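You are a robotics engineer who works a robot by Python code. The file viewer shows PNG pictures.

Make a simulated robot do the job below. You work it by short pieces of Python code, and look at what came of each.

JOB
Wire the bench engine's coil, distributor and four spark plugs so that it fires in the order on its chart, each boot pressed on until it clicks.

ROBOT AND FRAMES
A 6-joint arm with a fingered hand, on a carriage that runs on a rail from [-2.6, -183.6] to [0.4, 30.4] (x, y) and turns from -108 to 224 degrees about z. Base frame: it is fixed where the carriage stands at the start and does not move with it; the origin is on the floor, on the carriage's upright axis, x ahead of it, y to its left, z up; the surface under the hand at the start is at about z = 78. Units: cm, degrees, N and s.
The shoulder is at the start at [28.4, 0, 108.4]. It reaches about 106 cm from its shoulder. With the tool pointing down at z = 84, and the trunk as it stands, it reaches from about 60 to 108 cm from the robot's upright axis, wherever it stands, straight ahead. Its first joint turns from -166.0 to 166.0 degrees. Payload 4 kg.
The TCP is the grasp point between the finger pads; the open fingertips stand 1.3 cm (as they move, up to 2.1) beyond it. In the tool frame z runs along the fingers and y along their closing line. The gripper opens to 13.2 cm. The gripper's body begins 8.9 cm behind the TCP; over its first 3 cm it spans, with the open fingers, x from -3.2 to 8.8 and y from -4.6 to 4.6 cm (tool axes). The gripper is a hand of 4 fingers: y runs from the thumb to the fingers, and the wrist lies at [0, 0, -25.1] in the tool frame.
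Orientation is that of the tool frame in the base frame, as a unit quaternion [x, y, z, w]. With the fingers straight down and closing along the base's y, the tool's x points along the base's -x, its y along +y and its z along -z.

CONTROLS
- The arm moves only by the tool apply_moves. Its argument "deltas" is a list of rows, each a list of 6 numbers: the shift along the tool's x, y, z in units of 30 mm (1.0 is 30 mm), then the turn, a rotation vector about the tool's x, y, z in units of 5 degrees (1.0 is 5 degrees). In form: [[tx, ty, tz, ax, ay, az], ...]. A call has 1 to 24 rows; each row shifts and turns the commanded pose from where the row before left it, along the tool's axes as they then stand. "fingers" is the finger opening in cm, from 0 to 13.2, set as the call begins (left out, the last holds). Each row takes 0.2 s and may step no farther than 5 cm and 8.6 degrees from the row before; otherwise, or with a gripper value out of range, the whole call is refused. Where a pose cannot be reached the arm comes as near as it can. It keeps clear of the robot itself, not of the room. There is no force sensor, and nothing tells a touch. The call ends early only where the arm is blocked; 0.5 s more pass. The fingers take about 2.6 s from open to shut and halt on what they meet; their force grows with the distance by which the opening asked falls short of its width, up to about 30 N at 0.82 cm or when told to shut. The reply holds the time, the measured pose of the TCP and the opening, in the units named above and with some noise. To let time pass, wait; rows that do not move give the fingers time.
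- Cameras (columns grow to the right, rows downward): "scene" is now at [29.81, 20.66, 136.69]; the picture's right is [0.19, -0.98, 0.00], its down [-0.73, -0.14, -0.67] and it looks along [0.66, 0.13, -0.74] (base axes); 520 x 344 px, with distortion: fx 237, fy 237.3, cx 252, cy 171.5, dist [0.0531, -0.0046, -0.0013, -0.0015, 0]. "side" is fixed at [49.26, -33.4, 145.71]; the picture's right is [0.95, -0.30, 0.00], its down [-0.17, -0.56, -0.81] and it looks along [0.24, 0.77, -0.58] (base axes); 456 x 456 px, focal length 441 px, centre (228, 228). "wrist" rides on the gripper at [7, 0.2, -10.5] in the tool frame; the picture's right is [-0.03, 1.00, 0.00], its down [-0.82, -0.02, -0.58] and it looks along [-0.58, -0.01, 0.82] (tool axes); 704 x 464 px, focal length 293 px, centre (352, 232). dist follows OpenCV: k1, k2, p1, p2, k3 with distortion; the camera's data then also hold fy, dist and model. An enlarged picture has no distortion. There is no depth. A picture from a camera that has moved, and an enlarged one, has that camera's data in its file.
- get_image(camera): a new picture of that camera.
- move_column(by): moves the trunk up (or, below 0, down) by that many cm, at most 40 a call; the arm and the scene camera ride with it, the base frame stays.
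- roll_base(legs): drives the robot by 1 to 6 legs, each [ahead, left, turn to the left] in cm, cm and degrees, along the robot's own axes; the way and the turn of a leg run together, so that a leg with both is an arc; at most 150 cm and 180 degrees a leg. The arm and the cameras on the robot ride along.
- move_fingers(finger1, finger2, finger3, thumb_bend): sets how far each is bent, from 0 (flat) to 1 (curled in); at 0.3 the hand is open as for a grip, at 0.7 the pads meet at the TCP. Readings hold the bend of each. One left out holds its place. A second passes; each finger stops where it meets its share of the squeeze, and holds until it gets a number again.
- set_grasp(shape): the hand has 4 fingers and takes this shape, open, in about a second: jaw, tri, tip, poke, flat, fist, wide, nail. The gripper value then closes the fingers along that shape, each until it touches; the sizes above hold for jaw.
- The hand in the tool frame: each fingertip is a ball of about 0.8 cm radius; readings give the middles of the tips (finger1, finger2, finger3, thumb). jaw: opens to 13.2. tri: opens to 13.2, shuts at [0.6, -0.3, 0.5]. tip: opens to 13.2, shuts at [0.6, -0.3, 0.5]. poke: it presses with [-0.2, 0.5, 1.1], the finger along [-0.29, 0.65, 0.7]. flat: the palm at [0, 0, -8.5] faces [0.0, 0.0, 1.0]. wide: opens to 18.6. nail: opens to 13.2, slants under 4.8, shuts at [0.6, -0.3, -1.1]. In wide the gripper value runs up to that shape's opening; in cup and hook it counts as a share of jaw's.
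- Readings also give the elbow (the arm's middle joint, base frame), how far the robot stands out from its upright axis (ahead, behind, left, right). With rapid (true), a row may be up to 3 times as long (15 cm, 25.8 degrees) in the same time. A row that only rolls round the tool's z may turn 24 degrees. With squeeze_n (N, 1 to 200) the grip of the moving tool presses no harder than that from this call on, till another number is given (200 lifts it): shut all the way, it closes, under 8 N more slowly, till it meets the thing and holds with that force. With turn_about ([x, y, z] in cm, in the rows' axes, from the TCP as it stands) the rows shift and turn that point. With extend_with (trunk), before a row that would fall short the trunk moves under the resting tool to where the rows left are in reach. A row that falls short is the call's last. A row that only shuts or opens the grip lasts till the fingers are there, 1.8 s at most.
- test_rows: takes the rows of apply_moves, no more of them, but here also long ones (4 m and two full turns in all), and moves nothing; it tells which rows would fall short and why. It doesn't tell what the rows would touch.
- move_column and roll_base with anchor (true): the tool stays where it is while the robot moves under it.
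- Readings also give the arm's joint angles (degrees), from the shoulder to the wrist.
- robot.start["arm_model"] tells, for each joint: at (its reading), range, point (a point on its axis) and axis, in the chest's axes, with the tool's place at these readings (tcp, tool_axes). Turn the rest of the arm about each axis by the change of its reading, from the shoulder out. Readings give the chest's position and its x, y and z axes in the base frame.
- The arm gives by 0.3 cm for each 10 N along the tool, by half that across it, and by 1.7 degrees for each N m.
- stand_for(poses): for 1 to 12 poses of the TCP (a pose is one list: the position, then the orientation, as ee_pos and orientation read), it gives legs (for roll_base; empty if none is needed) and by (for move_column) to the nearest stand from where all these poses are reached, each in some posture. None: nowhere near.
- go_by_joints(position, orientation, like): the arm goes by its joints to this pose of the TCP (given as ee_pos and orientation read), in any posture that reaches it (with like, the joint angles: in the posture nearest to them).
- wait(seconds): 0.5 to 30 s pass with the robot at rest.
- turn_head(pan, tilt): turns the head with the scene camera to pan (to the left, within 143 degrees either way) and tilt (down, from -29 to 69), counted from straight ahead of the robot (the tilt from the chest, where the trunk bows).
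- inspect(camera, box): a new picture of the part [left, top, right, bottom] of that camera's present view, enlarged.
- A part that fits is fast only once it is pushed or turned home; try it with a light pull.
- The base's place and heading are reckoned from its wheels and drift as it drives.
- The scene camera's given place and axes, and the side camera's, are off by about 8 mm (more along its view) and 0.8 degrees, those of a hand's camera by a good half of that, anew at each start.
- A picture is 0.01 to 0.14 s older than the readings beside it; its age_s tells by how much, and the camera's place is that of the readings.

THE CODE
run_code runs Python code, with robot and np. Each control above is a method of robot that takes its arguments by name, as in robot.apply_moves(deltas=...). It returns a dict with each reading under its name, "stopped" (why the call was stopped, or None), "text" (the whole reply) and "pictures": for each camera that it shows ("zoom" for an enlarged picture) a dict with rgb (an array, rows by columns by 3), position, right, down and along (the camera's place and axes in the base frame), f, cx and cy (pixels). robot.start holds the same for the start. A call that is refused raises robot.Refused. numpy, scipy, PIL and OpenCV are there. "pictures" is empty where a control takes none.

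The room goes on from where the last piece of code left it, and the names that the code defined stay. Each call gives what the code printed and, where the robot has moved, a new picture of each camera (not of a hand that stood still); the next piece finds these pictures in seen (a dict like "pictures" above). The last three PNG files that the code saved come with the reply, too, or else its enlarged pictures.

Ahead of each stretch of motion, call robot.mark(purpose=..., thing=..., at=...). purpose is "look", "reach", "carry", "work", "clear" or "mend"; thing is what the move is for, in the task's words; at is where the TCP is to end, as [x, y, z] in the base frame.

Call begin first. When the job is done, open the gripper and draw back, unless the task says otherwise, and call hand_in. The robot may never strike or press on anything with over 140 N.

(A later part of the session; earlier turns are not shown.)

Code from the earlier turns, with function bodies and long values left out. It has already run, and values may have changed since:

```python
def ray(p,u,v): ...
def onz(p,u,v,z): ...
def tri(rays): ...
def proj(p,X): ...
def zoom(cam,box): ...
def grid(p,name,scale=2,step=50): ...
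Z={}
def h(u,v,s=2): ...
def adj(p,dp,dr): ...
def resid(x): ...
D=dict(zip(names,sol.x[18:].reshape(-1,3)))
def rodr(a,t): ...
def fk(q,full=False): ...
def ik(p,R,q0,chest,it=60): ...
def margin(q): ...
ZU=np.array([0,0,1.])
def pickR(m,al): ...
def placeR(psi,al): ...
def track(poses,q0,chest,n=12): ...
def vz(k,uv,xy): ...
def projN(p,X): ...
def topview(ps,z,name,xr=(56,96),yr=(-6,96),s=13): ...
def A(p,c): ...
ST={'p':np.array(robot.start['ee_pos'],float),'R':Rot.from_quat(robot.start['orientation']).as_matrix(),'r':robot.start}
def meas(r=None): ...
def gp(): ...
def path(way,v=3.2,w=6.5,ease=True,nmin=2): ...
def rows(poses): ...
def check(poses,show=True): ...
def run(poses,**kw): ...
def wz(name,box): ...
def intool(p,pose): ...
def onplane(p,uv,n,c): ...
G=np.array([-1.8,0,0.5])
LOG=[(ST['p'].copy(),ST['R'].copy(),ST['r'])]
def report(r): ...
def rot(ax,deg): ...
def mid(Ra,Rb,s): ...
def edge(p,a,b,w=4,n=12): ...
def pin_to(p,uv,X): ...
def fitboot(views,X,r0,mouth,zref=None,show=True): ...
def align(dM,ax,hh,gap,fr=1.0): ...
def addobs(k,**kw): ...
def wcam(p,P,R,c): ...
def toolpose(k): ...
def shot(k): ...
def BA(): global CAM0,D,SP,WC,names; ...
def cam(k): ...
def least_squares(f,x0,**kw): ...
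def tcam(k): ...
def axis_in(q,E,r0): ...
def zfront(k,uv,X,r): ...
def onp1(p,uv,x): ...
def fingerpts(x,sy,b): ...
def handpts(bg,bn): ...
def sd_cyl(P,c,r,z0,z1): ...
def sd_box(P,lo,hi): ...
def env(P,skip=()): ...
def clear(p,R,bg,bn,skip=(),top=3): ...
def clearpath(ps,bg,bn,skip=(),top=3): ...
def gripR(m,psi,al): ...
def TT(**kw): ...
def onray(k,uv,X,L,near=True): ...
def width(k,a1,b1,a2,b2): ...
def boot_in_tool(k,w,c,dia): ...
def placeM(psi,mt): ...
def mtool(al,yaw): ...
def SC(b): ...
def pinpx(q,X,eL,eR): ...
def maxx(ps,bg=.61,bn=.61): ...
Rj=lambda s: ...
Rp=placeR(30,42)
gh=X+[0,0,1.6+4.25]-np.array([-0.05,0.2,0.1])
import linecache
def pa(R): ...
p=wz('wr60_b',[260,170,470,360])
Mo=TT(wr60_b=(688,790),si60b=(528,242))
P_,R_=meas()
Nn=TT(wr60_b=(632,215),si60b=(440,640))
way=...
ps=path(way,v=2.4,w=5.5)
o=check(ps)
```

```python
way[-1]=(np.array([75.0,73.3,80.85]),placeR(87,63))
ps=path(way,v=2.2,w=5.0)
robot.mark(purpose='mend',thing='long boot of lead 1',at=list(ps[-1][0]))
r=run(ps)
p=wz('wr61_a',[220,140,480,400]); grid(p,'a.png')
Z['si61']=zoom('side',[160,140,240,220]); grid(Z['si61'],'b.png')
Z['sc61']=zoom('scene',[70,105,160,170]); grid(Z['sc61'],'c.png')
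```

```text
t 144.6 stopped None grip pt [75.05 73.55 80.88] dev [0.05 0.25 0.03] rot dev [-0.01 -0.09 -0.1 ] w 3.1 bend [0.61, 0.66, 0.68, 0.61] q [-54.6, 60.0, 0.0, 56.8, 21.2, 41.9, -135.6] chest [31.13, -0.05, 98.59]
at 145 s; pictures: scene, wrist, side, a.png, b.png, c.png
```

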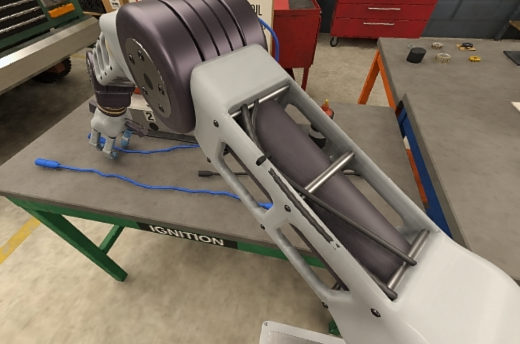

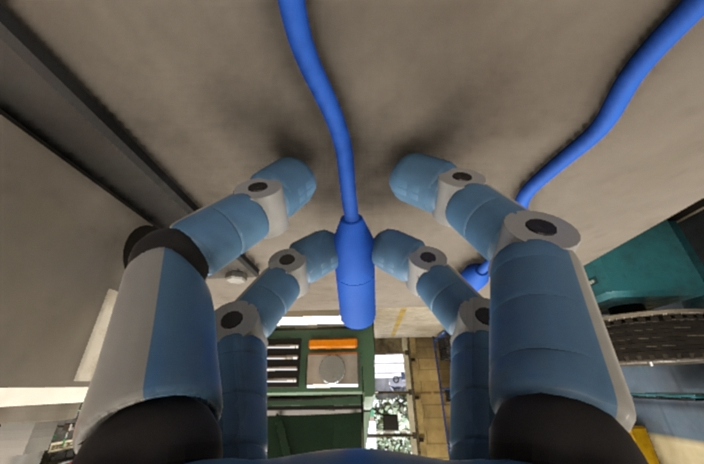

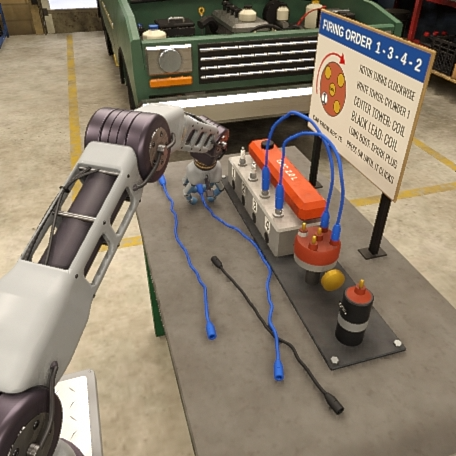

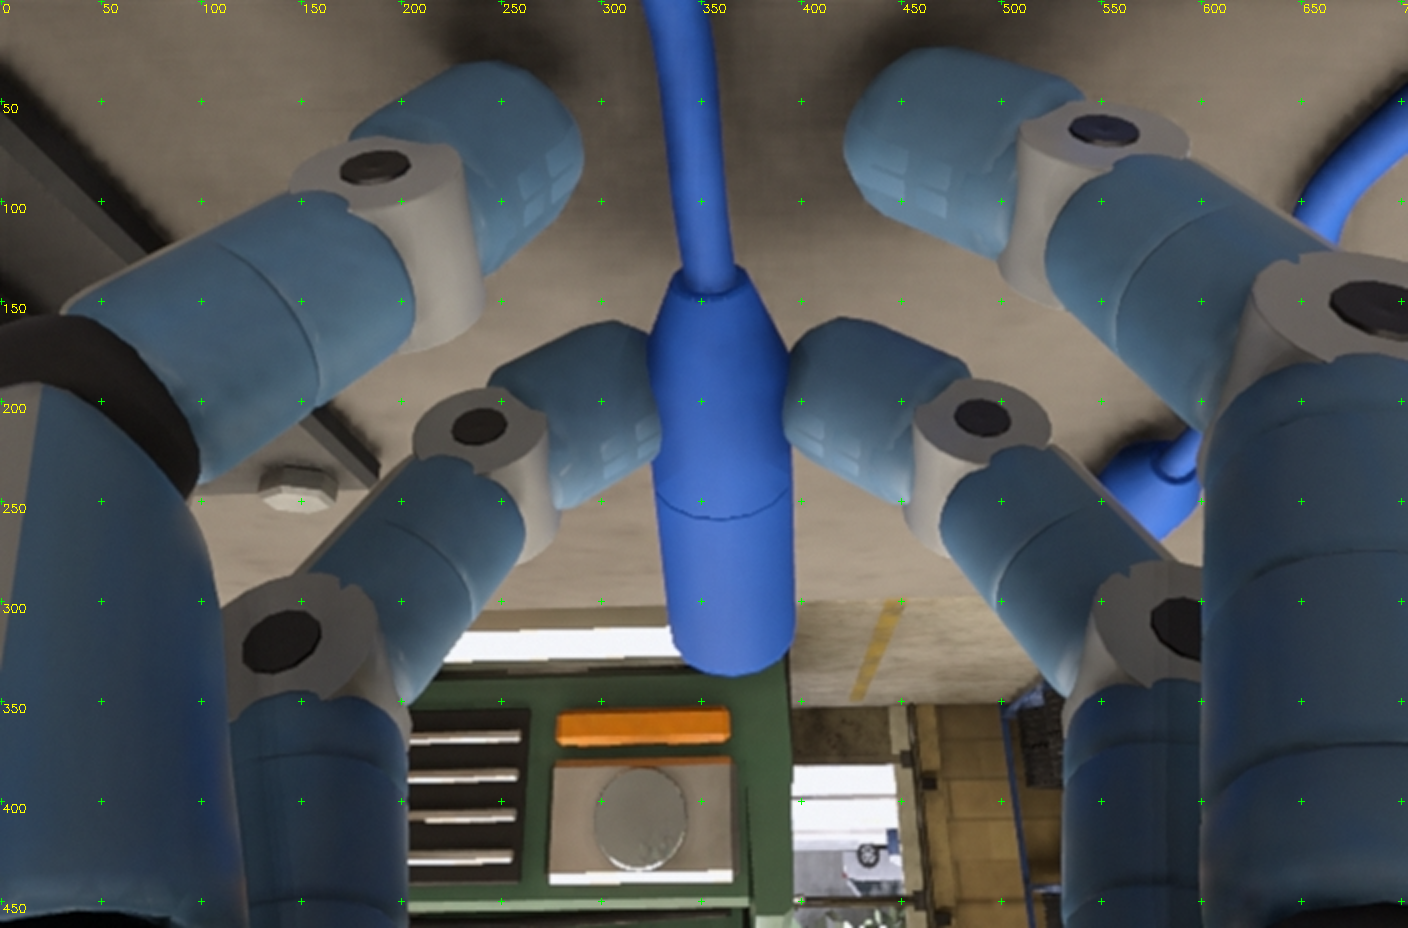

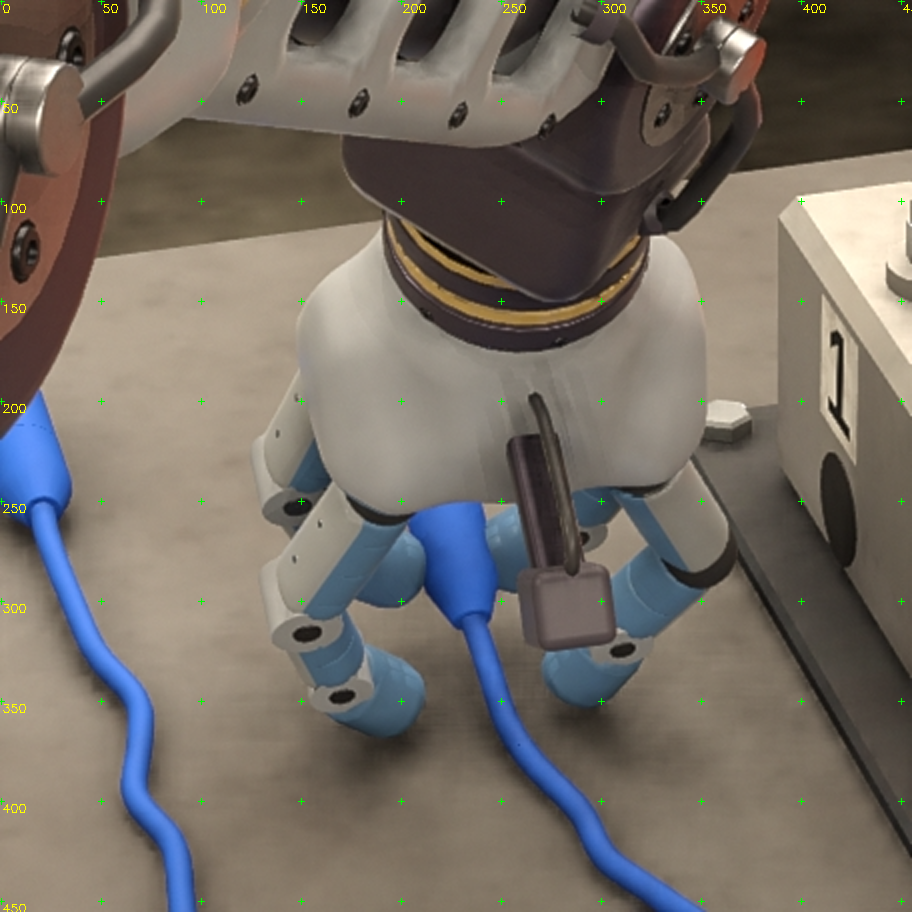

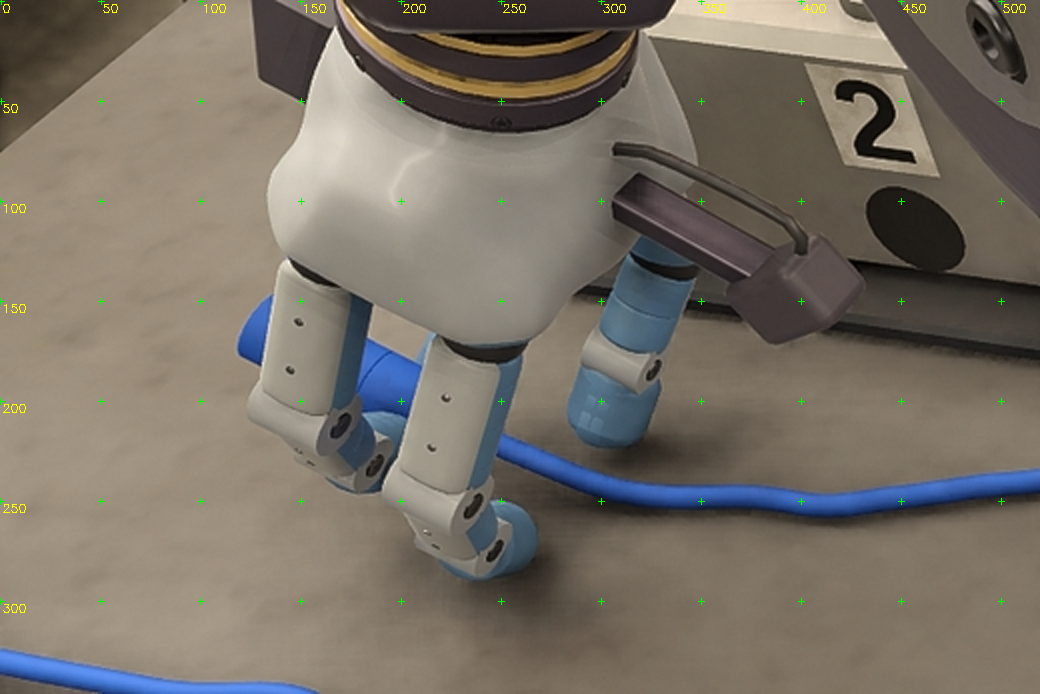

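```python
def flatR(m):
    m=np.array([m[0],m[1],0.]);m/=np.linalg.norm(m); x=-m; z=-ZU; return np.c_[x,np.cross(z,x),z]
def horR(psi):
    z=np.array([np.cos(np.radians(psi)),np.sin(np.radians(psi)),0]); x=ZU.astype(float); return np.c_[x,np.cross(z,x),z]
print(robot.start['arm_model'] if len(str(robot.start['arm_model']))<1500 else '')
for yc in (20,25,29):
    c=np.array([31.13+yc*.014,yc,98.59]); print('yc',yc)
    for nm,p_,R_,q0 in [('Cpick',[75,74.5,79.35],flatR([0,1,0]),[-45,50,70,0,55,-130]),('Apick',[66,84.4,79.35],flatR([0.05,1,0]),[-55,55,60,0,55,-120]),
        ('P1 0',D['P1']+[-.3,0,1],horR(0),[-55,40,90,-120,60,-90]),('P1 20',D['P1']+[-.3,0,1],horR(20),[-55,40,90,-130,60,-90]),('P2 0',D['P2']+[-.3,0,1],horR(0),[-55,40,90,-120,60,-90]),
        ('TC',D['TC']+[0,0,1.6]-placeR(-10,54)@G,placeR(-10,54),[-5,15,120,-40,20,-40]),('T1',D['T1']+[0,0,1.6]-placeR(-25,54)@G,placeR(-25,54),[-5,15,120,-40,20,-40]),('T2',D['T2']+[0,0,1.6]-placeR(45,54)@G,placeR(45,54),[-5,15,120,60,20,-150]),('CO',D['CO']+[0,0,1.6]-placeR(30,54)@G,placeR(30,54),[15,15,120,60,20,-150])]:
        q,e=ik(p_,R_,np.array(q0,float),c); print('  ',nm,q.round(0),round(e,2),round(margin(q)))
print(ST['r']['text'])
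```

```text
{'at': [-60.45, 21.58, 0.0, 82.71, 0.0, 75.81, -29.62], 'range': [[-164.0, 164.0], [-84.0, 118.0], [0.0, 0.0], [2.0, 147.0], [-164.0, 164.0], [-115.0, 115.0], [-172.0, 172.0]], 'point': [[0.0, 0.0, -16.25], [0.0, 0.0, 0.0], [2.31, 4.07, 11.83], [9.53, 16.81, 37.95], [15.77, 27.81, 38.86], [27.99, 49.36, 32.55], [27.98, 49.35, 25.55]], 'axis': [[0.0, 0.0, -1.0], [-0.8699, 0.4932, 0.0], [0.0, 0.0, 0.0], [-0.8699, 0.4932, 0.0], [0.478, 0.843, -0.2469], [-0.8699, 0.4933, 0.0001], [-0.0009, -0.0015, -1.0]], 'slides': [False, False, False, False, False, False, False], 'tcp': [27.97, 49.32, 7.42], 'tool_axes': [[-1.0, -0.0011, 0.0009], [-0.0011, 1.0, -0.0015], [-0.0009, -0.0015, -1.0]]}
yc 20
   Cpick [ -51.   52.   70.   -0.   57. -129.] 0.0 43
   Apick [ -62.   57.   60.   -0.   63. -115.] 0.0 52
   P1 0 [ -60.   52.   92. -115.   73. -122.] 0.0 42
   P1 20 [ -54.   47.  105. -143.   67. -107.] 0.0 21
   P2 0 [ -55.   46.  107. -122.   75. -112.] 0.0 40
   TC [-18.  15. 121. -54.  20. -14.] 0.0 26
   T1 [-26.  16. 118. -55.  34.   5.] 0.0 29
   T2 [   4.   15.  120.   56.   32. -185.] 0.0 -13
   CO [  18.   17.  118.   55.   32. -183.] 0.0 -11
yc 25
   Cpick [ -49.   47.   81.    0.   52. -131.] 0.0 41
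   Apick [ -60.   51.   74.   -0.   56. -117.] 0.0 55
   P1 0 [ -57.   49.  101. -119.   74. -116.] 0.0 41
   P1 20 [ -51.   44.  113. -147.   70. -102.] 0.0 17
   P2 0 [ -52.   43.  115. -126.   77. -107.] 0.0 32
   TC [-12.  13. 123. -53.  16. -21.] 0.0 24
   T1 [-20.  14. 122. -57.  30.   3.] 0.0 25
   T2 [  11.   16.  119.   55.   36. -189.] 0.0 -17
   CO [  24.   19.  115.   54.   36. -185.] 0.0 -13
yc 29
   Cpick [ -46.   44.   88.    0.   48. -134.] 0.0 38
   Apick [ -58.   46.   82.    0.   51. -119.] 0.0 53
   P1 0 [ -55.   46.  107. -122.   75. -112.] 0.0 40
   P1 20 [ -48.   42.  118. -151.   73.  -99.] 0.0 13
   P2 0 [ -49.   42.  120. -130.   78. -104.] 0.0 27
   TC [ -6.  13. 124. -48.  13. -29.] 0.0 23
   T1 [-15.  13. 124. -59.  26.   0.] 0.0 23
   T2 [  16.   17.  118.   54.   39. -192.] 0.0 -20
   CO [  28.   20.  112.   52.   39. -187.] 0.0 -15
t: 144.6
ee_pos: [74.95, 71.72, 80.51]
orientation: [-0.669, 0.706, 0.16, 0.17]
width: 3.1
shape: fingers
bend: [0.61, 0.66, 0.68, 0.61]
fingertips: [[1.79, 2.29, 0.61], [-1.75, 1.45, 0.5], [-1.79, -1.19, 0.49], [1.76, -2.35, 0.49]]
joint angles: [-54.6, 60.0, 0.0, 56.8, 21.2, 41.9, -135.6]
elbow: [53.61, 31.71, 116.19]
joints allow a turn about the tool's z of: [300.0, -30.0]
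trunk travel left (down, up): [-30.0, 32.8]
robot x, y, heading: [-0.1, 0.13, -0.1]
stands out: [81.0, 30.0, 74.9, 206.8]
chest position: [31.13, -0.05, 98.59]
chest axes: [[1.0, 0.0, 0.0], [0.0, 1.0, 0.0], [0.0, 0.0, 1.0]]
head pan, tilt: [11.2, 47.8]
at 145 s; pictures: none, as the robot has not moved
```

```python
robot.mark(purpose='mend',thing='long boot of lead 1',at=list(ST['p']))
r=robot.roll_base(legs=[[0.25,18,0]],anchor=True); print(r['text']); report(r)
Z['si62']=zoom('side',[160,140,240,220]); grid(Z['si62'],'b.png')
```

```text
t: 148.8
ee_pos: [74.45, 72.54, 80.42]
orientation: [-0.672, 0.703, 0.16, 0.169]
width: 3.1
shape: fingers
bend: [0.61, 0.66, 0.68, 0.61]
fingertips: [[1.79, 2.29, 0.61], [-1.75, 1.45, 0.5], [-1.79, -1.19, 0.49], [1.76, -2.35, 0.49]]
joint angles: [-44.7, 42.1, 0.0, 94.4, 39.4, 28.5, -164.7]
elbow: [53.41, 40.66, 127.35]
trunk travel left (down, up): [-30.0, 32.8]
robot x, y, heading: [0.39, 18.09, 0.5]
stands out: [80.8, 30.0, 56.9, 225.0]
chest position: [31.52, 18.51, 98.62]
chest axes: [[1.0, 0.0083, 0.0], [-0.0083, 1.0, 0.0], [0.0, 0.0, 1.0]]
head pan, tilt: [11.2, 47.8]
t 148.8 stopped None grip pt [74.53 74.37 80.79] dev [-0.45  1.07 -0.06] rot dev [-0.09 -0.12  0.39] w 3.1 bend [0.61, 0.66, 0.68, 0.61] q [-44.7, 42.1, 0.0, 94.4, 39.4, 28.5, -164.7] chest [31.52, 18.51, 98.62]
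at 149 s; pictures: scene, wrist, side, b.png
```

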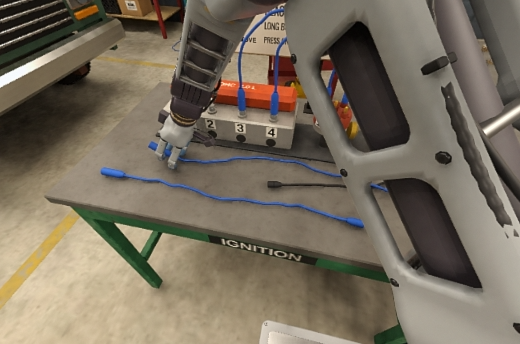

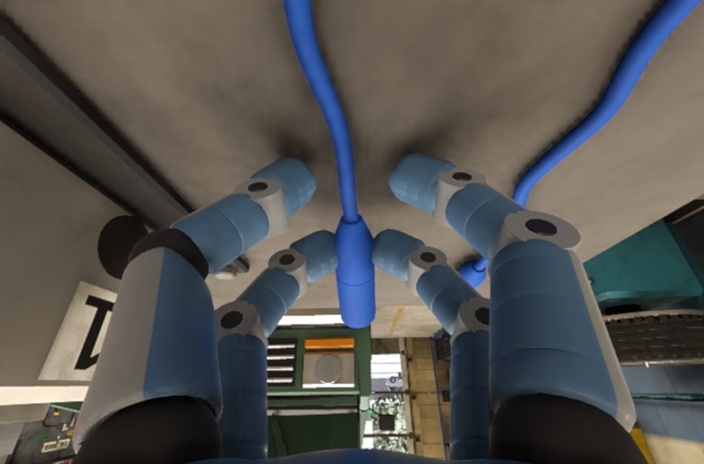

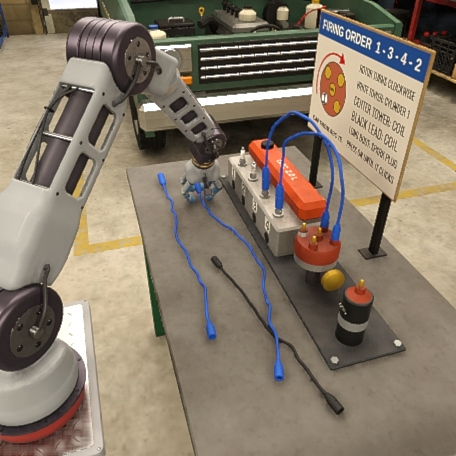

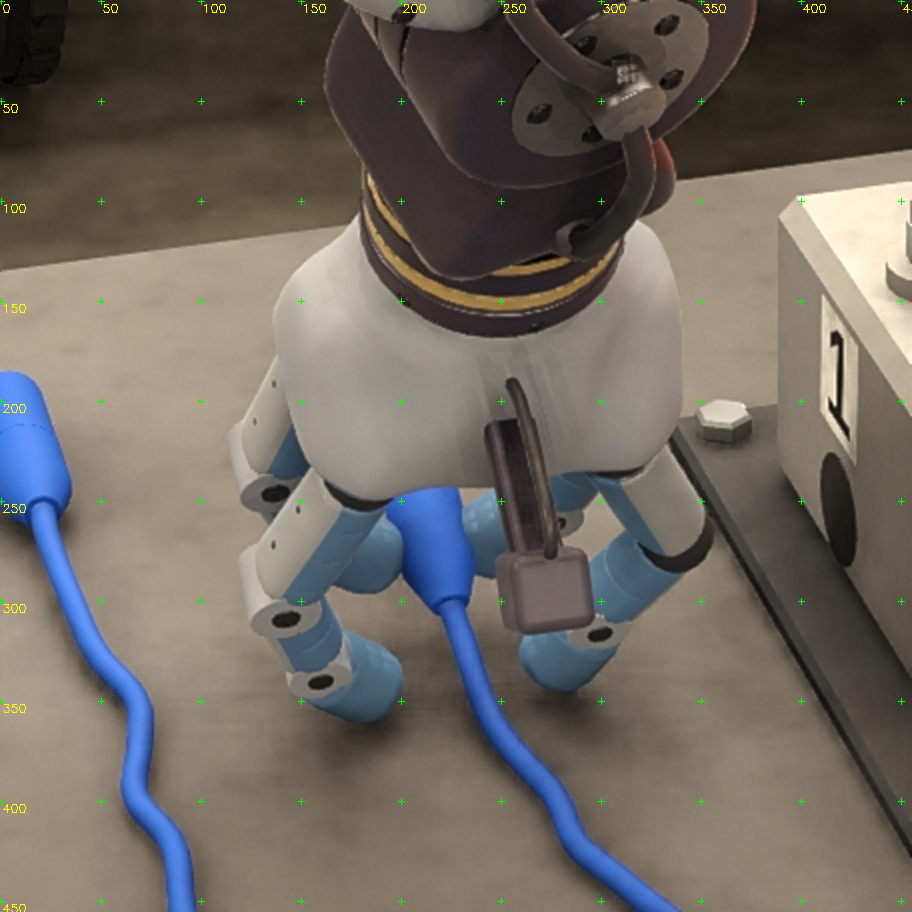

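```python
P_,R_=meas(); ST['p']=P_-np.array([0.05,0.2,0.03]); ST['R']=R_
Rv=placeR(87,90); gv=gp()+[0,0.3,0]; gv[2]=79.5-0.5
ps=path([(gv,Rv)],v=1.0,w=4.5); check(ps); print(clearpath(ps,.67,.61))
robot.mark(purpose='mend',thing='long boot of lead 1',at=list(ps[-1][0]))
r=run(ps)
r=robot.move_fingers(finger2=0.61,finger3=0.61); report(r)
p=wz('wr63_a',[220,140,480,400]); grid(p,'a.png')
Z['si63']=zoom('side',[160,140,240,220]); grid(Z['si63'],'b.png')
Z['sc63']=zoom('scene',[135,125,205,175]); grid(Z['sc63'],'c.png')
```

```text
n 8 end q [ -52.   51.   72.   -0.   56. -125.] err 0.0 max dq 8.8 margin 11.0 min|J5| 29.0
[((0.12, 6), ('free', 'table')), ((0.24, 7), ('grip', 'table')), ((3.82, 0), ('free', 'plate'))]
t 150.9 stopped None grip pt [74.71 74.74 79.11] dev [0.22 0.27 0.1 ] rot dev [ 0.24 -0.09 -0.16] w 3.06 bend [0.61, 0.66, 0.68, 0.61] q [-51.2, 51.4, 0.0, 71.7, 0.0, 56.7, -125.2] chest [31.53, 18.52, 98.62]
t 151.9 stopped None grip pt [74.72 74.74 79.12] dev [0.23 0.27 0.11] rot dev [ 0.32 -0.01 -0.16] w 3.07 bend [0.61, 0.61, 0.61, 0.61] q [-51.2, 51.4, 0.0, 71.8, 0.1, 56.6, -125.2] chest [31.53, 18.52, 98.62]
at 152 s; pictures: scene, wrist, side, a.png, b.png, c.png
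```

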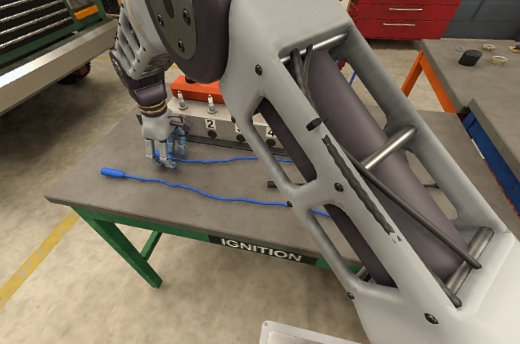

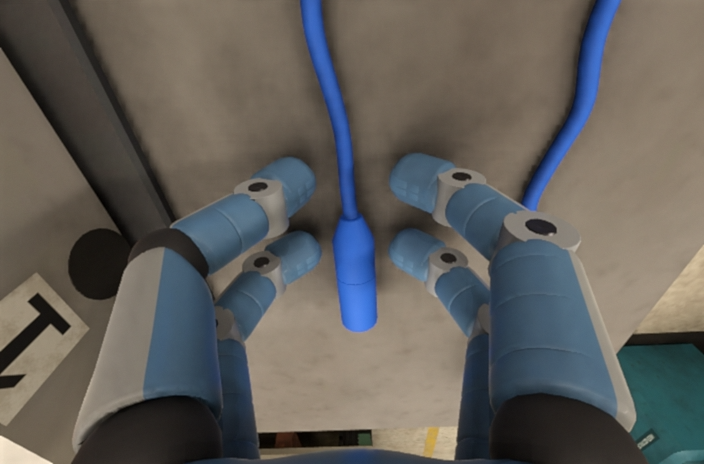

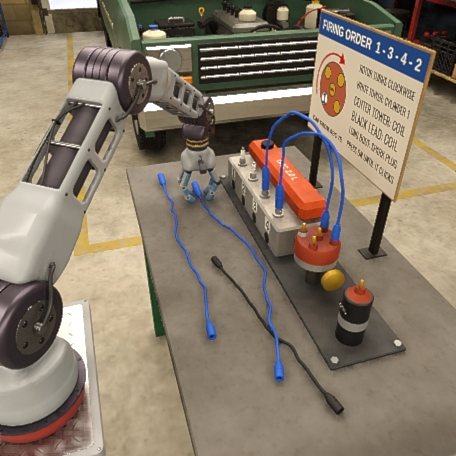

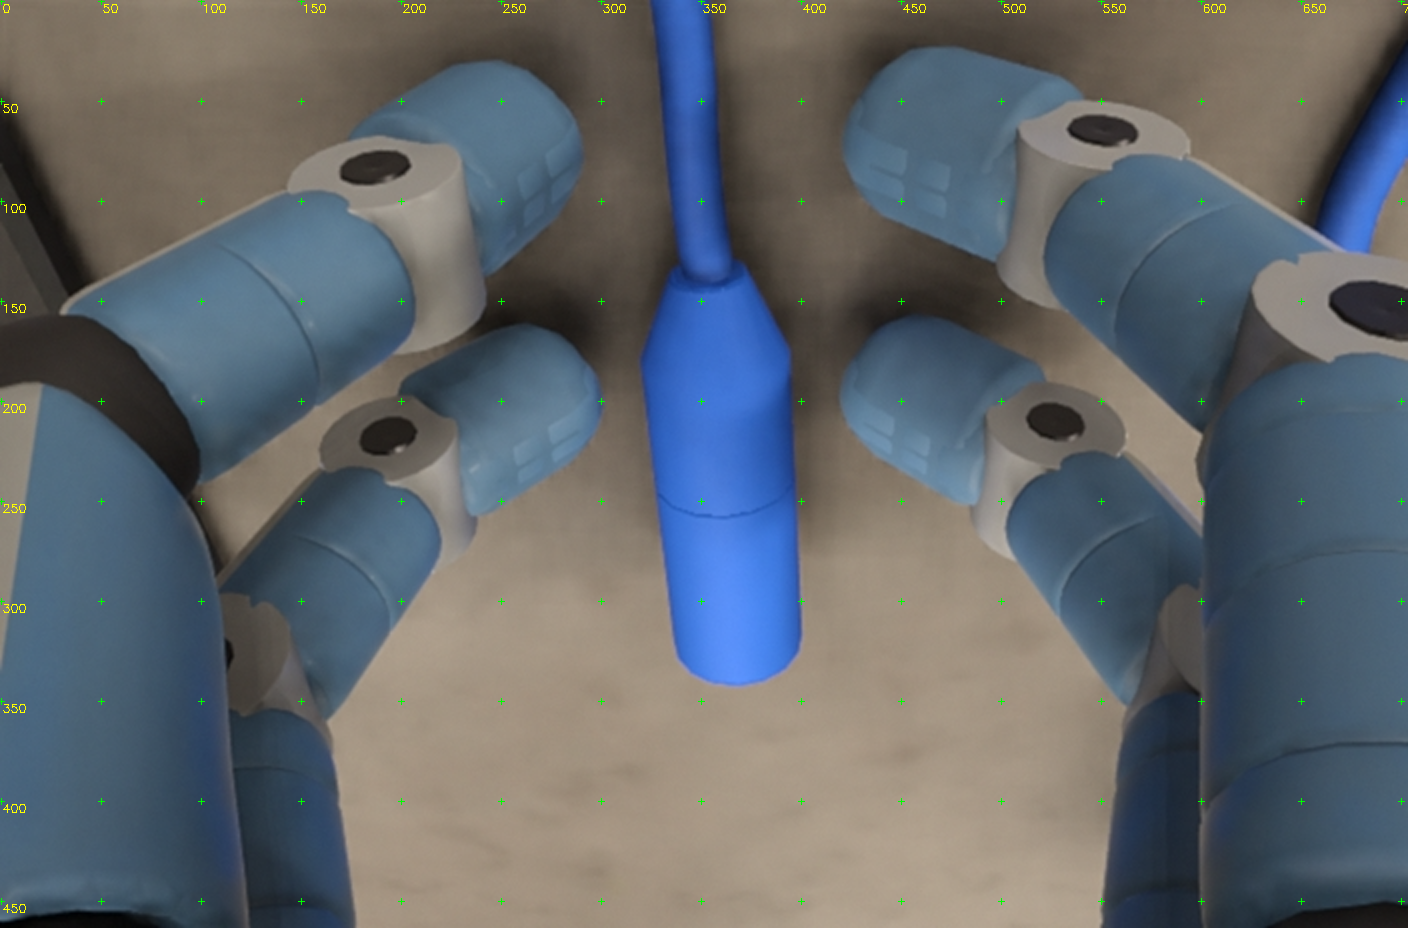

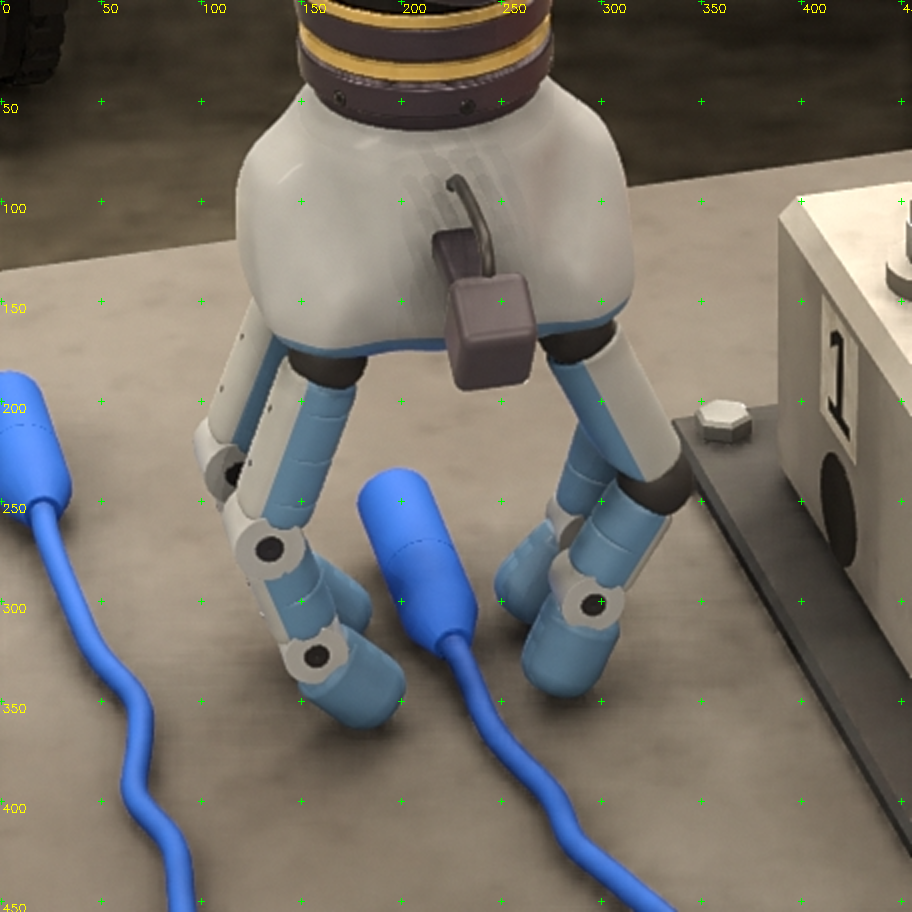

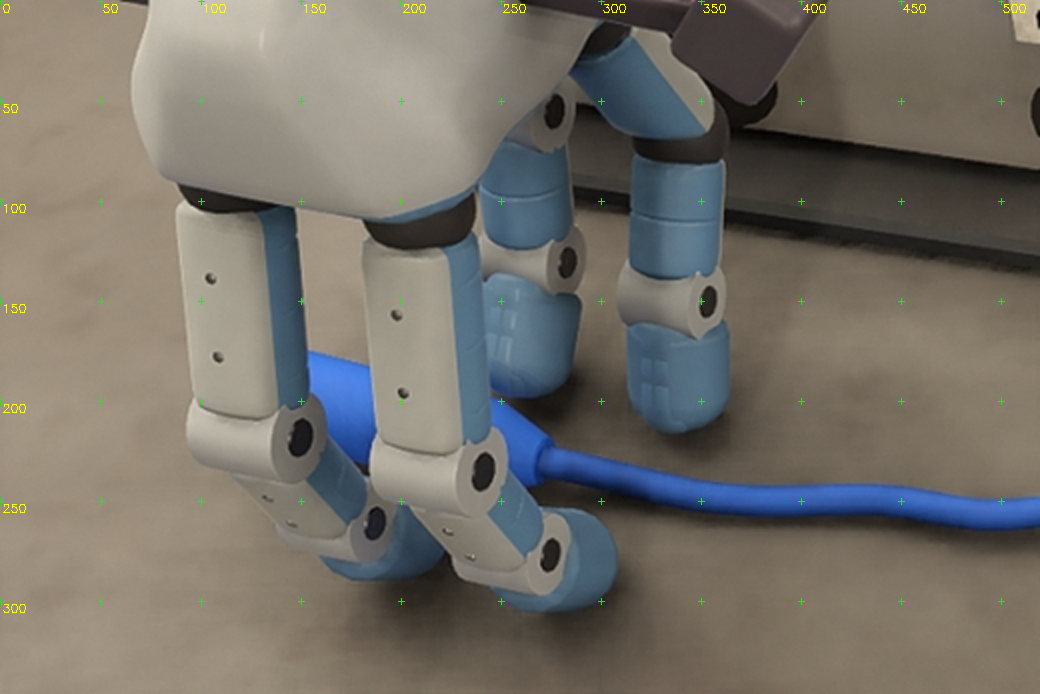

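```python
q=cam('wr63_a'); P_,R_=meas()
Nn=TT(wr63_a=(708,268),si63=(452,642)); Mn=TT(wr63_a=(737,641),si63=(393,503))
Nw=onz(q,*h(708,268),78.95); Mw=onz(q,*h(737,641),78.95); print(Nw.round(2),Mw.round(2),np.linalg.norm(Mw-Nw))
for X in (Nn,Mn,Nw,Mw): print((R_.T@(X-P_)).round(2))
print(P_,ST['r']['fingertips'])
```

```text
[74.64 72.71 78.95] [0.06, 0.06]
[74.8  79.7  79.13] [0.02, 0.02]
[74.69 72.68 78.95] [74.8  79.97 78.95] 7.2873102129864895
[ 0.24 -0.03  0.66]
[-6.76  0.2   0.51]
[ 0.26 -0.09  0.66]
[-7.02  0.21  0.7 ]
[74.62 72.94 79.61] [[1.81, 2.35, 0.51], [-1.85, 2.42, 0.5], [-1.83, -2.34, 0.5], [1.76, -2.35, 0.49]]
at 152 s; pictures: none, as the robot has not moved
```

```python
def fitaxis(views,c0,a0,r0,wr=0.005,show=True):
    rays=[]
    for q,E in views:
        for a,b in E:
            for e in edge(q,a,b): rays.append(ray(q,*e))
    a0=np.array(a0,float)/np.linalg.norm(a0); u=np.cross(a0,[0.3,0.2,0.9] if abs(a0[2])<.8 else [1,0,0]); u/=np.linalg.norm(u); v=np.cross(a0,u)
    def mk(x):
        a=a0+x[2]*u+x[3]*v; return c0+x[0]*u+x[1]*v,a/np.linalg.norm(a)
    def res(x):
        c,a=mk(x); o_=[]
        for o,d in rays:
            n=np.cross(d,a); n/=np.linalg.norm(n); o_.append((abs((o-c)@n)-x[4])/0.02)
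        return np.r_[o_,(x[4]-r0)/wr,x[0]/1,x[1]/1,x[2]/.3,x[3]/.3]
    s=least_squares(res,[0,0,0,0,r0],loss='soft_l1'); c,a=mk(s.x)
    if show: print('rms',(np.sqrt(np.mean(s.fun**2))*.02).round(3),'r',s.x[4].round(3),'c',c.round(2),'a',a.round(3))
    return c,a
def onaxis(q,uv,c,a):
    o,d=ray(q,*h(*uv)); t=np.linalg.lstsq(np.c_[a,-d],o-c,rcond=None)[0]; return c+a*t[0]
Vw=(cam('wr63_a'),[((644,385),(673,630)),((791,375),(801,625))])
Vs=(cam('si63'),[((362,516),(406,615)),((431,497),(473,592))])
for V in ([Vw],[Vw,Vs]):
    c,a=fitaxis(V,np.array([74.75,76,78.95]),[0,1,0],0.985)
    Nn=onaxis(Vw[0],(708,268),c,a); Mn=onaxis(Vw[0],(737,638),c,a); print(Nn.round(2),Mn.round(2),np.linalg.norm(Mn-Nn).round(2),(R_.T@(Nn-P_)).round(2),(R_.T@(Mn-P_)).round(2))
```

```text
rms 0.004 r 0.985 c [74.73 76.   79.16] a [0.   0.99 0.16]
[74.71 72.86 78.67] [74.74 79.01 79.64] 6.22 [ 0.08 -0.1   0.94] [-6.06  0.21  0.01]
rms 0.01 r 0.993 c [74.73 76.   78.95] a [0.   0.99 0.14]
[74.72 72.96 78.51] [74.75 79.27 79.43] 6.38 [-0.02 -0.1   1.1 ] [-6.33  0.22  0.21]
at 152 s; pictures: none, as the robot has not moved
```

```python
def tpath(way,**kw): return path([(np.array(p,float)+R@G,R) for p,R in way],**kw)
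Rv=placeR(89.7,83); pT=ST['p']+np.array([0.10,2.1,-0.10])
robot.mark(purpose='mend',thing='long boot of lead 1',at=list(pT))
r=run(tpath([(pT,Rv)],v=0.8,w=3))
r=robot.move_fingers(finger1=0.85,finger2=0.85,finger3=0.85,thumb_bend=0.85); report(r); print(r['fingertips'],r['ee_pos'])
p=wz('wr64_a',[220,110,480,370]); grid(p,'a.png')
Z['si64']=zoom('side',[160,140,240,220]); grid(Z['si64'],'b.png')
Z['sc64']=zoom('scene',[135,125,205,175]); grid(Z['sc64'],'c.png')
```

```text
t 153.3 stopped None grip pt [74.65 76.8  79.43] dev [0.15 0.18 0.32] rot dev [-0.35  0.03 -0.1 ] w 2.96 bend [0.61, 0.61, 0.61, 0.61] q [-50.6, 50.8, 0.0, 73.1, 5.4, 51.0, -131.7] chest [31.51, 18.5, 98.63]
t 154.4 stopped None grip pt [74.8  76.77 79.52] dev [0.3  0.15 0.4 ] rot dev [-0.19  0.02 -0.02] w 1.02 bend [0.65, 0.66, 0.67, 0.7] q [-50.6, 50.8, 0.0, 73.0, 5.4, 51.0, -131.7] chest [31.51, 18.51, 98.63]
[[1.78, 1.6, 0.61], [-1.77, 1.6, 0.29], [-1.7, -1.4, 0.29], [1.8, -1.02, 0.58]] [74.79, 74.92, 79.8]
at 154 s; pictures: scene, wrist, side, a.png, b.png, c.png
```

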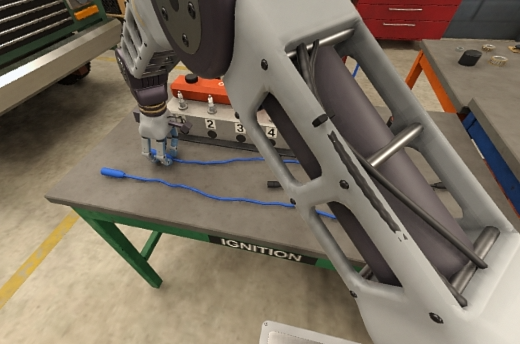

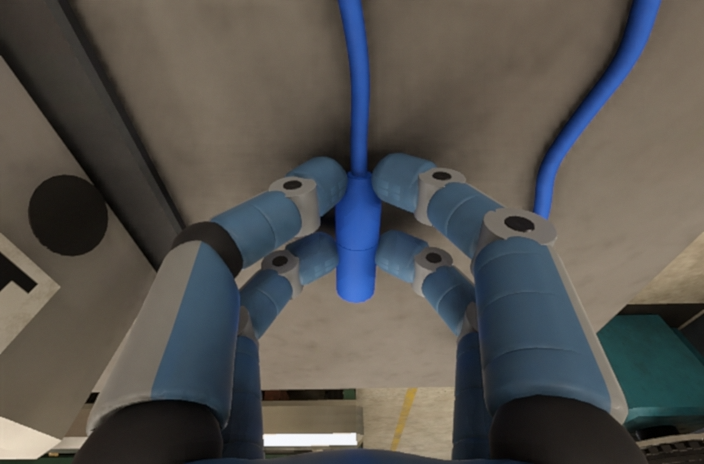

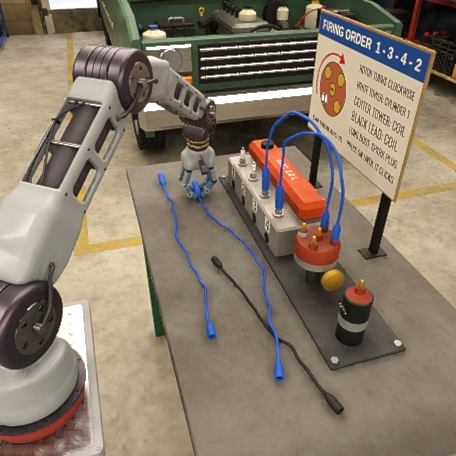

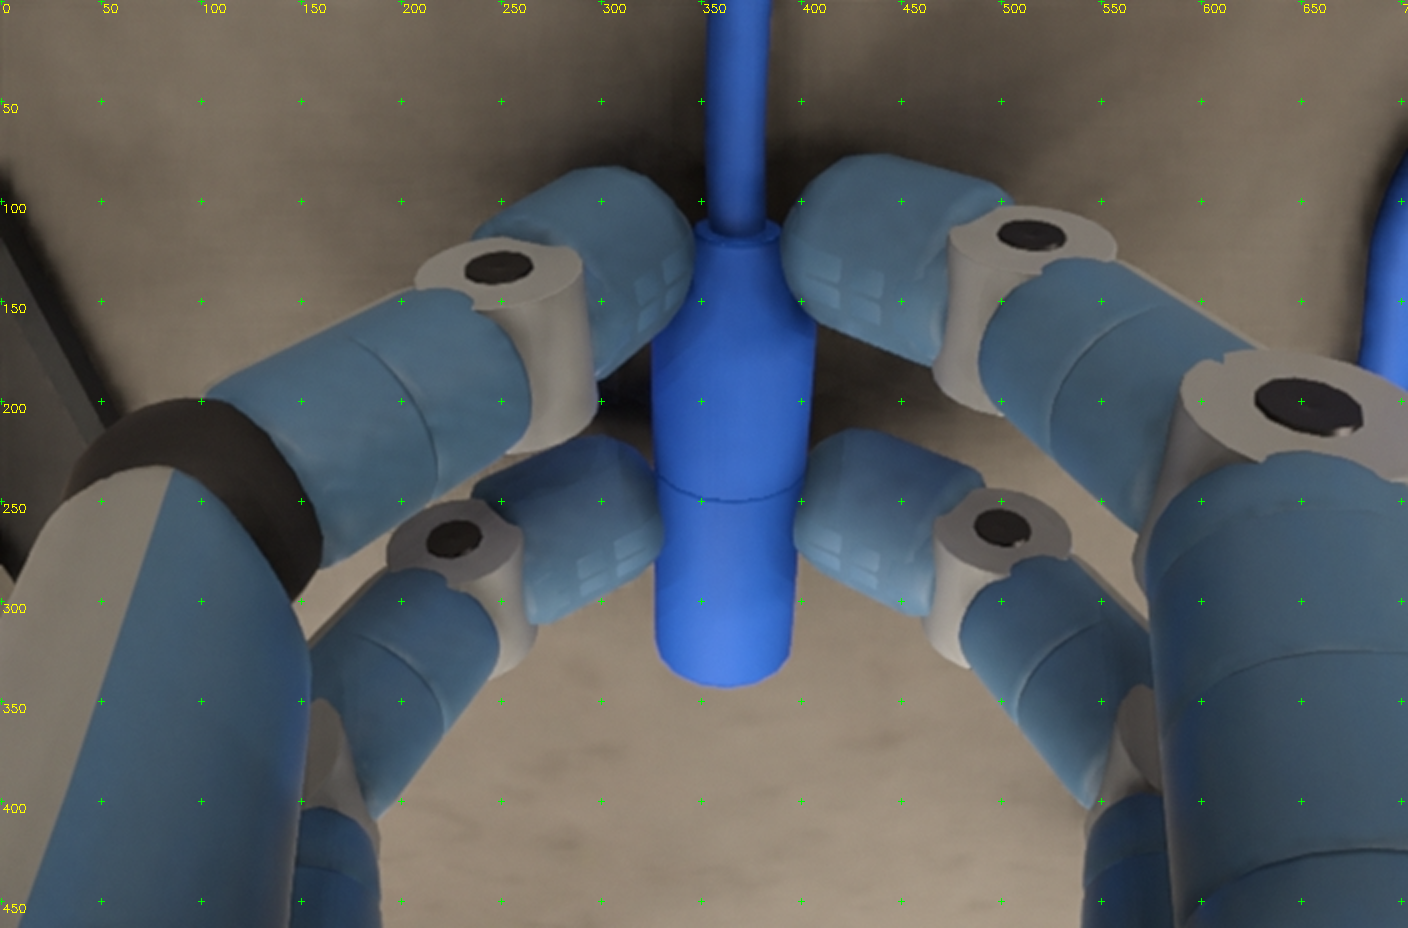

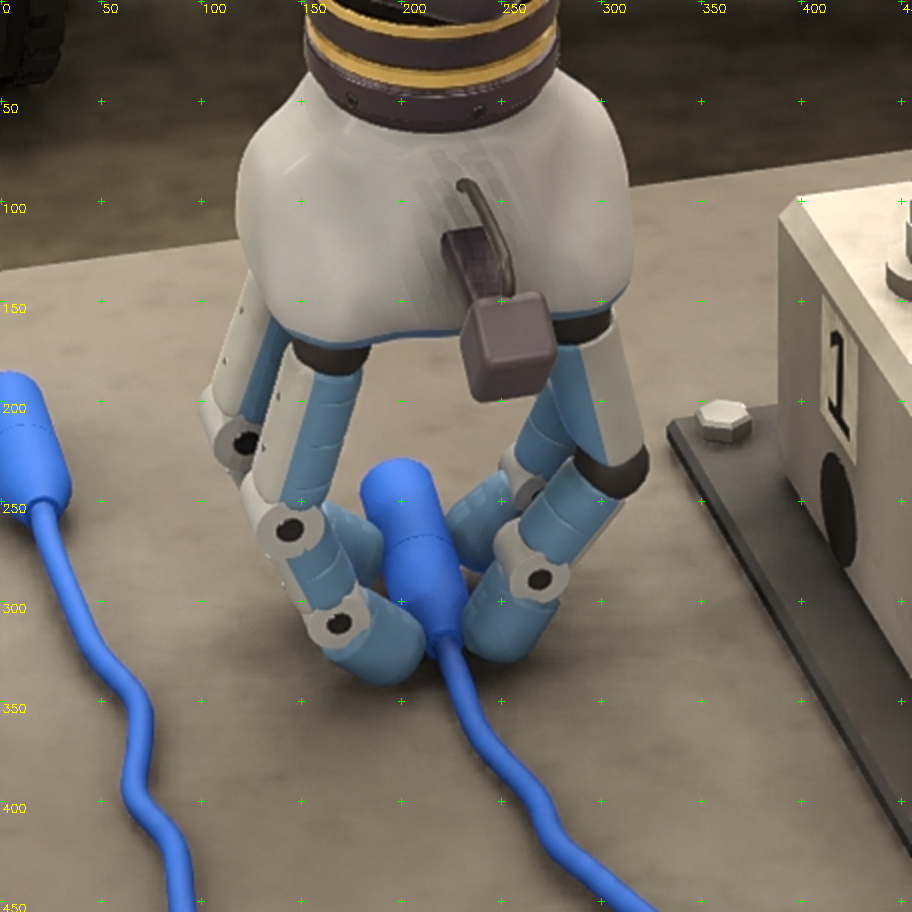

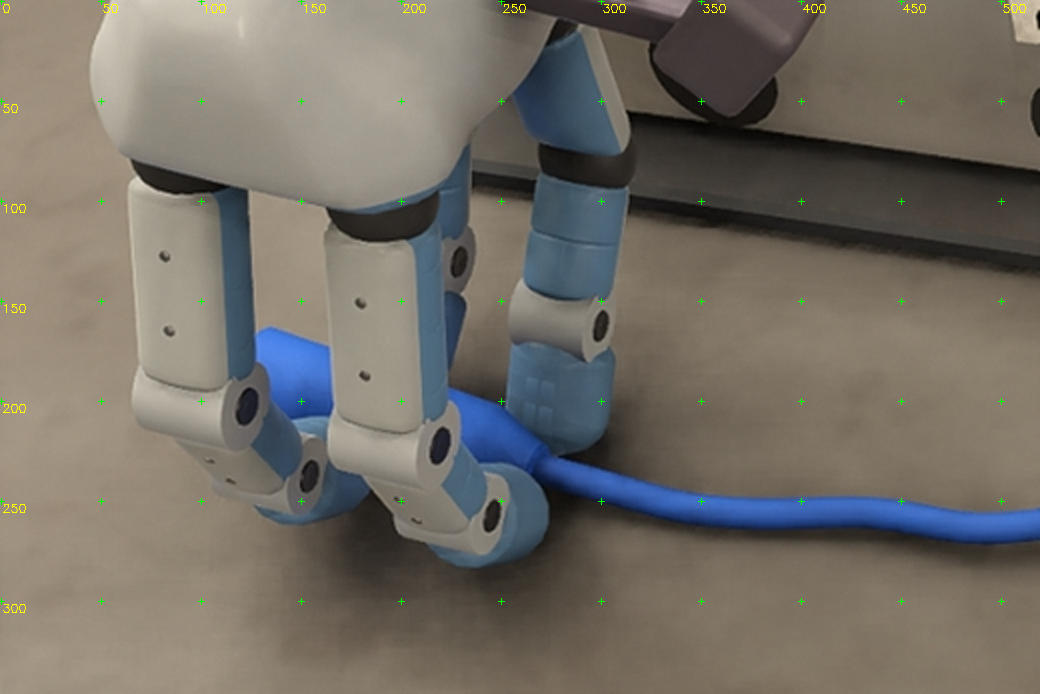

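```python
P_,R_=meas()
Vw=(cam('wr64_a'),[((652,350),(654,455)),((816,335),(807,440)),((656,575),(655,630)),((797,565),(793,630))])
Vs=(cam('si64'),[((362,500),(366,515)),((431,485),(446,525)),((385,575),(398,605))])
for V in ([Vw],[Vw,Vs]):
    c,a=fitaxis(V,np.array([74.75,76,79.2]),[0,1,0.15],0.985)
    Nn=onaxis(Vw[0],(737,232),c,a); Mn=onaxis(Vw[0],(724,637),c,a); print(Nn.round(2),Mn.round(2),np.linalg.norm(Mn-Nn).round(2),(R_.T@(Nn-P_)).round(2),(R_.T@(Mn-P_)).round(2))
```

```text
rms 0.006 r 0.985 c [74.66 75.97 79.42] a [0.05 0.98 0.17]
[74.5  72.97 78.91] [74.81 79.08 79.94] 6.21 [2.05 0.27 0.65] [-4.15  0.    0.35]
rms 0.028 r 0.991 c [74.64 76.   79.22] a [0.05 0.98 0.18]
[74.49 73.11 78.67] [74.81 79.23 79.83] 6.24 [1.93 0.29 0.9 ] [-4.29  0.    0.48]
at 154 s; pictures: none, as the robot has not moved
```

```python
def horM(psi,mt):
    mt=np.array(mt,float)/np.linalg.norm(mt); mn=np.array([-1.,0,0]); c=np.cross(mt,mn)
    return horR(psi)@rot(c,np.degrees(np.arcsin(np.linalg.norm(c))))
mt=np.array([-6.2,-0.28,-0.35]); Mt=np.array([-4.2,0.0,0.42])
R0=ST['R']; p0=ST['p']; X=D['P1']
for psi in (0,10):
    Rp=horM(psi,mt); ph=X+[0,0,1.6]-Rp@Mt-np.array([0.1,0.15,0.1])
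    way=[(p0+[0,-0.3,3.5],R0),(np.array([75.5,73.5,90]),mid(R0,Rp,0.35)),(np.array([79.0,73,97.5]),mid(R0,Rp,0.8)),(ph+[-3,0,1.0],Rp),(ph,Rp)]
    ps=tpath(way,v=2.6,w=5.5); o=check(ps); print(clearpath(ps,0.66,0.66,top=4))
print(o[:,:6].round())
for p_,R_ in ps[::2]: print(p_.round(1),'mouth',(p_+R_@Mt).round(1))
```

```text
n 28 end q [ -61.   50.   90. -115.   74. -128.] err 0.0 max dq 6.1 margin 39.0 min|J5| 51.0
[((0.93, 0), ('free', 'table')), ((1.37, 0), ('grip', 'table')), ((3.0, 27), ('grip', 'P1')), ((3.97, 27), ('grip', 'cover'))]
n 29 end q [ -59.   47.   98. -127.   70. -120.] err 0.0 max dq 6.5 margin 37.0 min|J5| 51.0
[((0.93, 0), ('free', 'table')), ((1.37, 0), ('grip', 'table')), ((3.01, 28), ('grip', 'P1')), ((3.93, 28), ('grip', 'cover'))]
[[ -51.   50.   74.    6.   51. -132.]
 [ -51.   48.   74.    6.   52. -132.]
 [ -52.   47.   73.    2.   54. -131.]
 [ -53.   47.   73.   -4.   56. -130.]
 [ -55.   46.   72.   -9.   57. -129.]
 [ -56.   46.   72.  -14.   58. -128.]
 [ -58.   46.   72.  -19.   59. -128.]
 [ -59.   45.   73.  -24.   60. -127.]
 [ -60.   45.   73.  -29.   61. -127.]
 [ -61.   45.   74.  -34.   62. -127.]
 [ -63.   45.   75.  -38.   62. -126.]
 [ -64.   44.   76.  -43.   63. -126.]
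 [ -65.   44.   77.  -48.   63. -126.]
 [ -66.   44.   78.  -53.   64. -126.]
 [ -66.   43.   80.  -58.   64. -126.]
 [ -67.   43.   82.  -63.   65. -125.]
 [ -68.   43.   84.  -68.   65. -125.]
 [ -68.   43.   86.  -73.   66. -125.]
 [ -68.   42.   88.  -79.   66. -124.]
 [ -68.   42.   90.  -84.   67. -123.]
 [ -68.   42.   92.  -89.   67. -123.]
 [ -68.   42.   94.  -95.   68. -122.]
 [ -67.   42.   96. -101.   69. -122.]
 [ -66.   43.   98. -107.   69. -121.]
 [ -65.   43.   99. -113.   70. -121.]
 [ -63.   44.  100. -120.   71. -120.]
 [ -61.   45.  101. -125.   72. -120.]
 [ -59.   46.   99. -127.   71. -120.]
 [ -59.   47.   98. -127.   70. -120.]]
[74.5 74.7 80.4] mouth [74.5 78.9 80.5]
[74.5 74.4 83.8] mouth [74.4 78.6 83.7]
[74.8 74.1 85.9] mouth [74.2 78.2 85.3]
[75.  73.8 87.4] mouth [74.1 77.8 86.4]
[75.3 73.6 88.7] mouth [74.2 77.4 87.1]
[75.5 73.5 90.1] mouth [74.2 76.9 88. ]
[75.8 73.4 91.7] mouth [74.5 76.4 89.1]
[76.3 73.2 93.2] mouth [75.  75.9 90.2]
[76.9 73.1 94.7] mouth [75.8 75.3 91.3]
[77.7 73.1 96. ] mouth [76.8 74.7 92.3]
[78.6 73.  97.1] mouth [78.  74.2 93.1]
[79.6 73.  97.9] mouth [79.4 73.7 93.8]
[81.5 72.9 98.6] mouth [81.7 73.2 94.4]
[84.2 73.  98.8] mouth [84.9 72.9 94.6]
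[86.8 73.  97.8] mouth [87.5 72.9 93.7]
at 154 s; pictures: none, as the robot has not moved
```

```python
Rp=horM(0,mt); ph=X+[0,0,1.6]-Rp@Mt-np.array([0.1,0.15,0.1])
way=[(p0+[0,-0.3,3.5],R0),(np.array([75.5,73.5,90]),mid(R0,Rp,0.35)),(np.array([79.0,73,97.5]),mid(R0,Rp,0.8)),(ph+[-3,0,1.0],Rp),(ph,Rp)]
ps=tpath(way,v=3.0,w=6.9); print(len(ps)); check(ps)
robot.mark(purpose='carry',thing='long boot of lead 1',at=list(ph))
r=run(ps); print(r['fingertips'])
p=wz('wr65_a',[250,140,460,400]); grid(p,'a.png')
Z['si65']=zoom('side',[215,105,280,170]); grid(Z['si65'],'b.png')
Z['sc65']=zoom('scene',[140,60,230,125]); grid(Z['sc65'],'c.png')
```

```text
23
n 23 end q [ -61.   50.   90. -115.   74. -128.] err 0.0 max dq 7.6 margin 39.0 min|J5| 51.0
t 159.3 stopped None grip pt [87.57 73.21 95.99] dev [ 0.1   0.19 -0.07] rot dev [ 0.16  0.15 -0.16] w 0.8 bend [0.64, 0.65, 0.68, 0.7] q [-60.5, 50.5, 0.0, 89.1, -114.9, 74.2, -128.6] chest [31.53, 18.52, 98.62]
[[1.77, 1.72, 0.75], [-1.86, 1.65, 0.26], [-1.81, -1.34, 0.28], [1.8, -0.74, 0.74]]
at 160 s; pictures: scene, wrist, side, a.png, b.png, c.png
```

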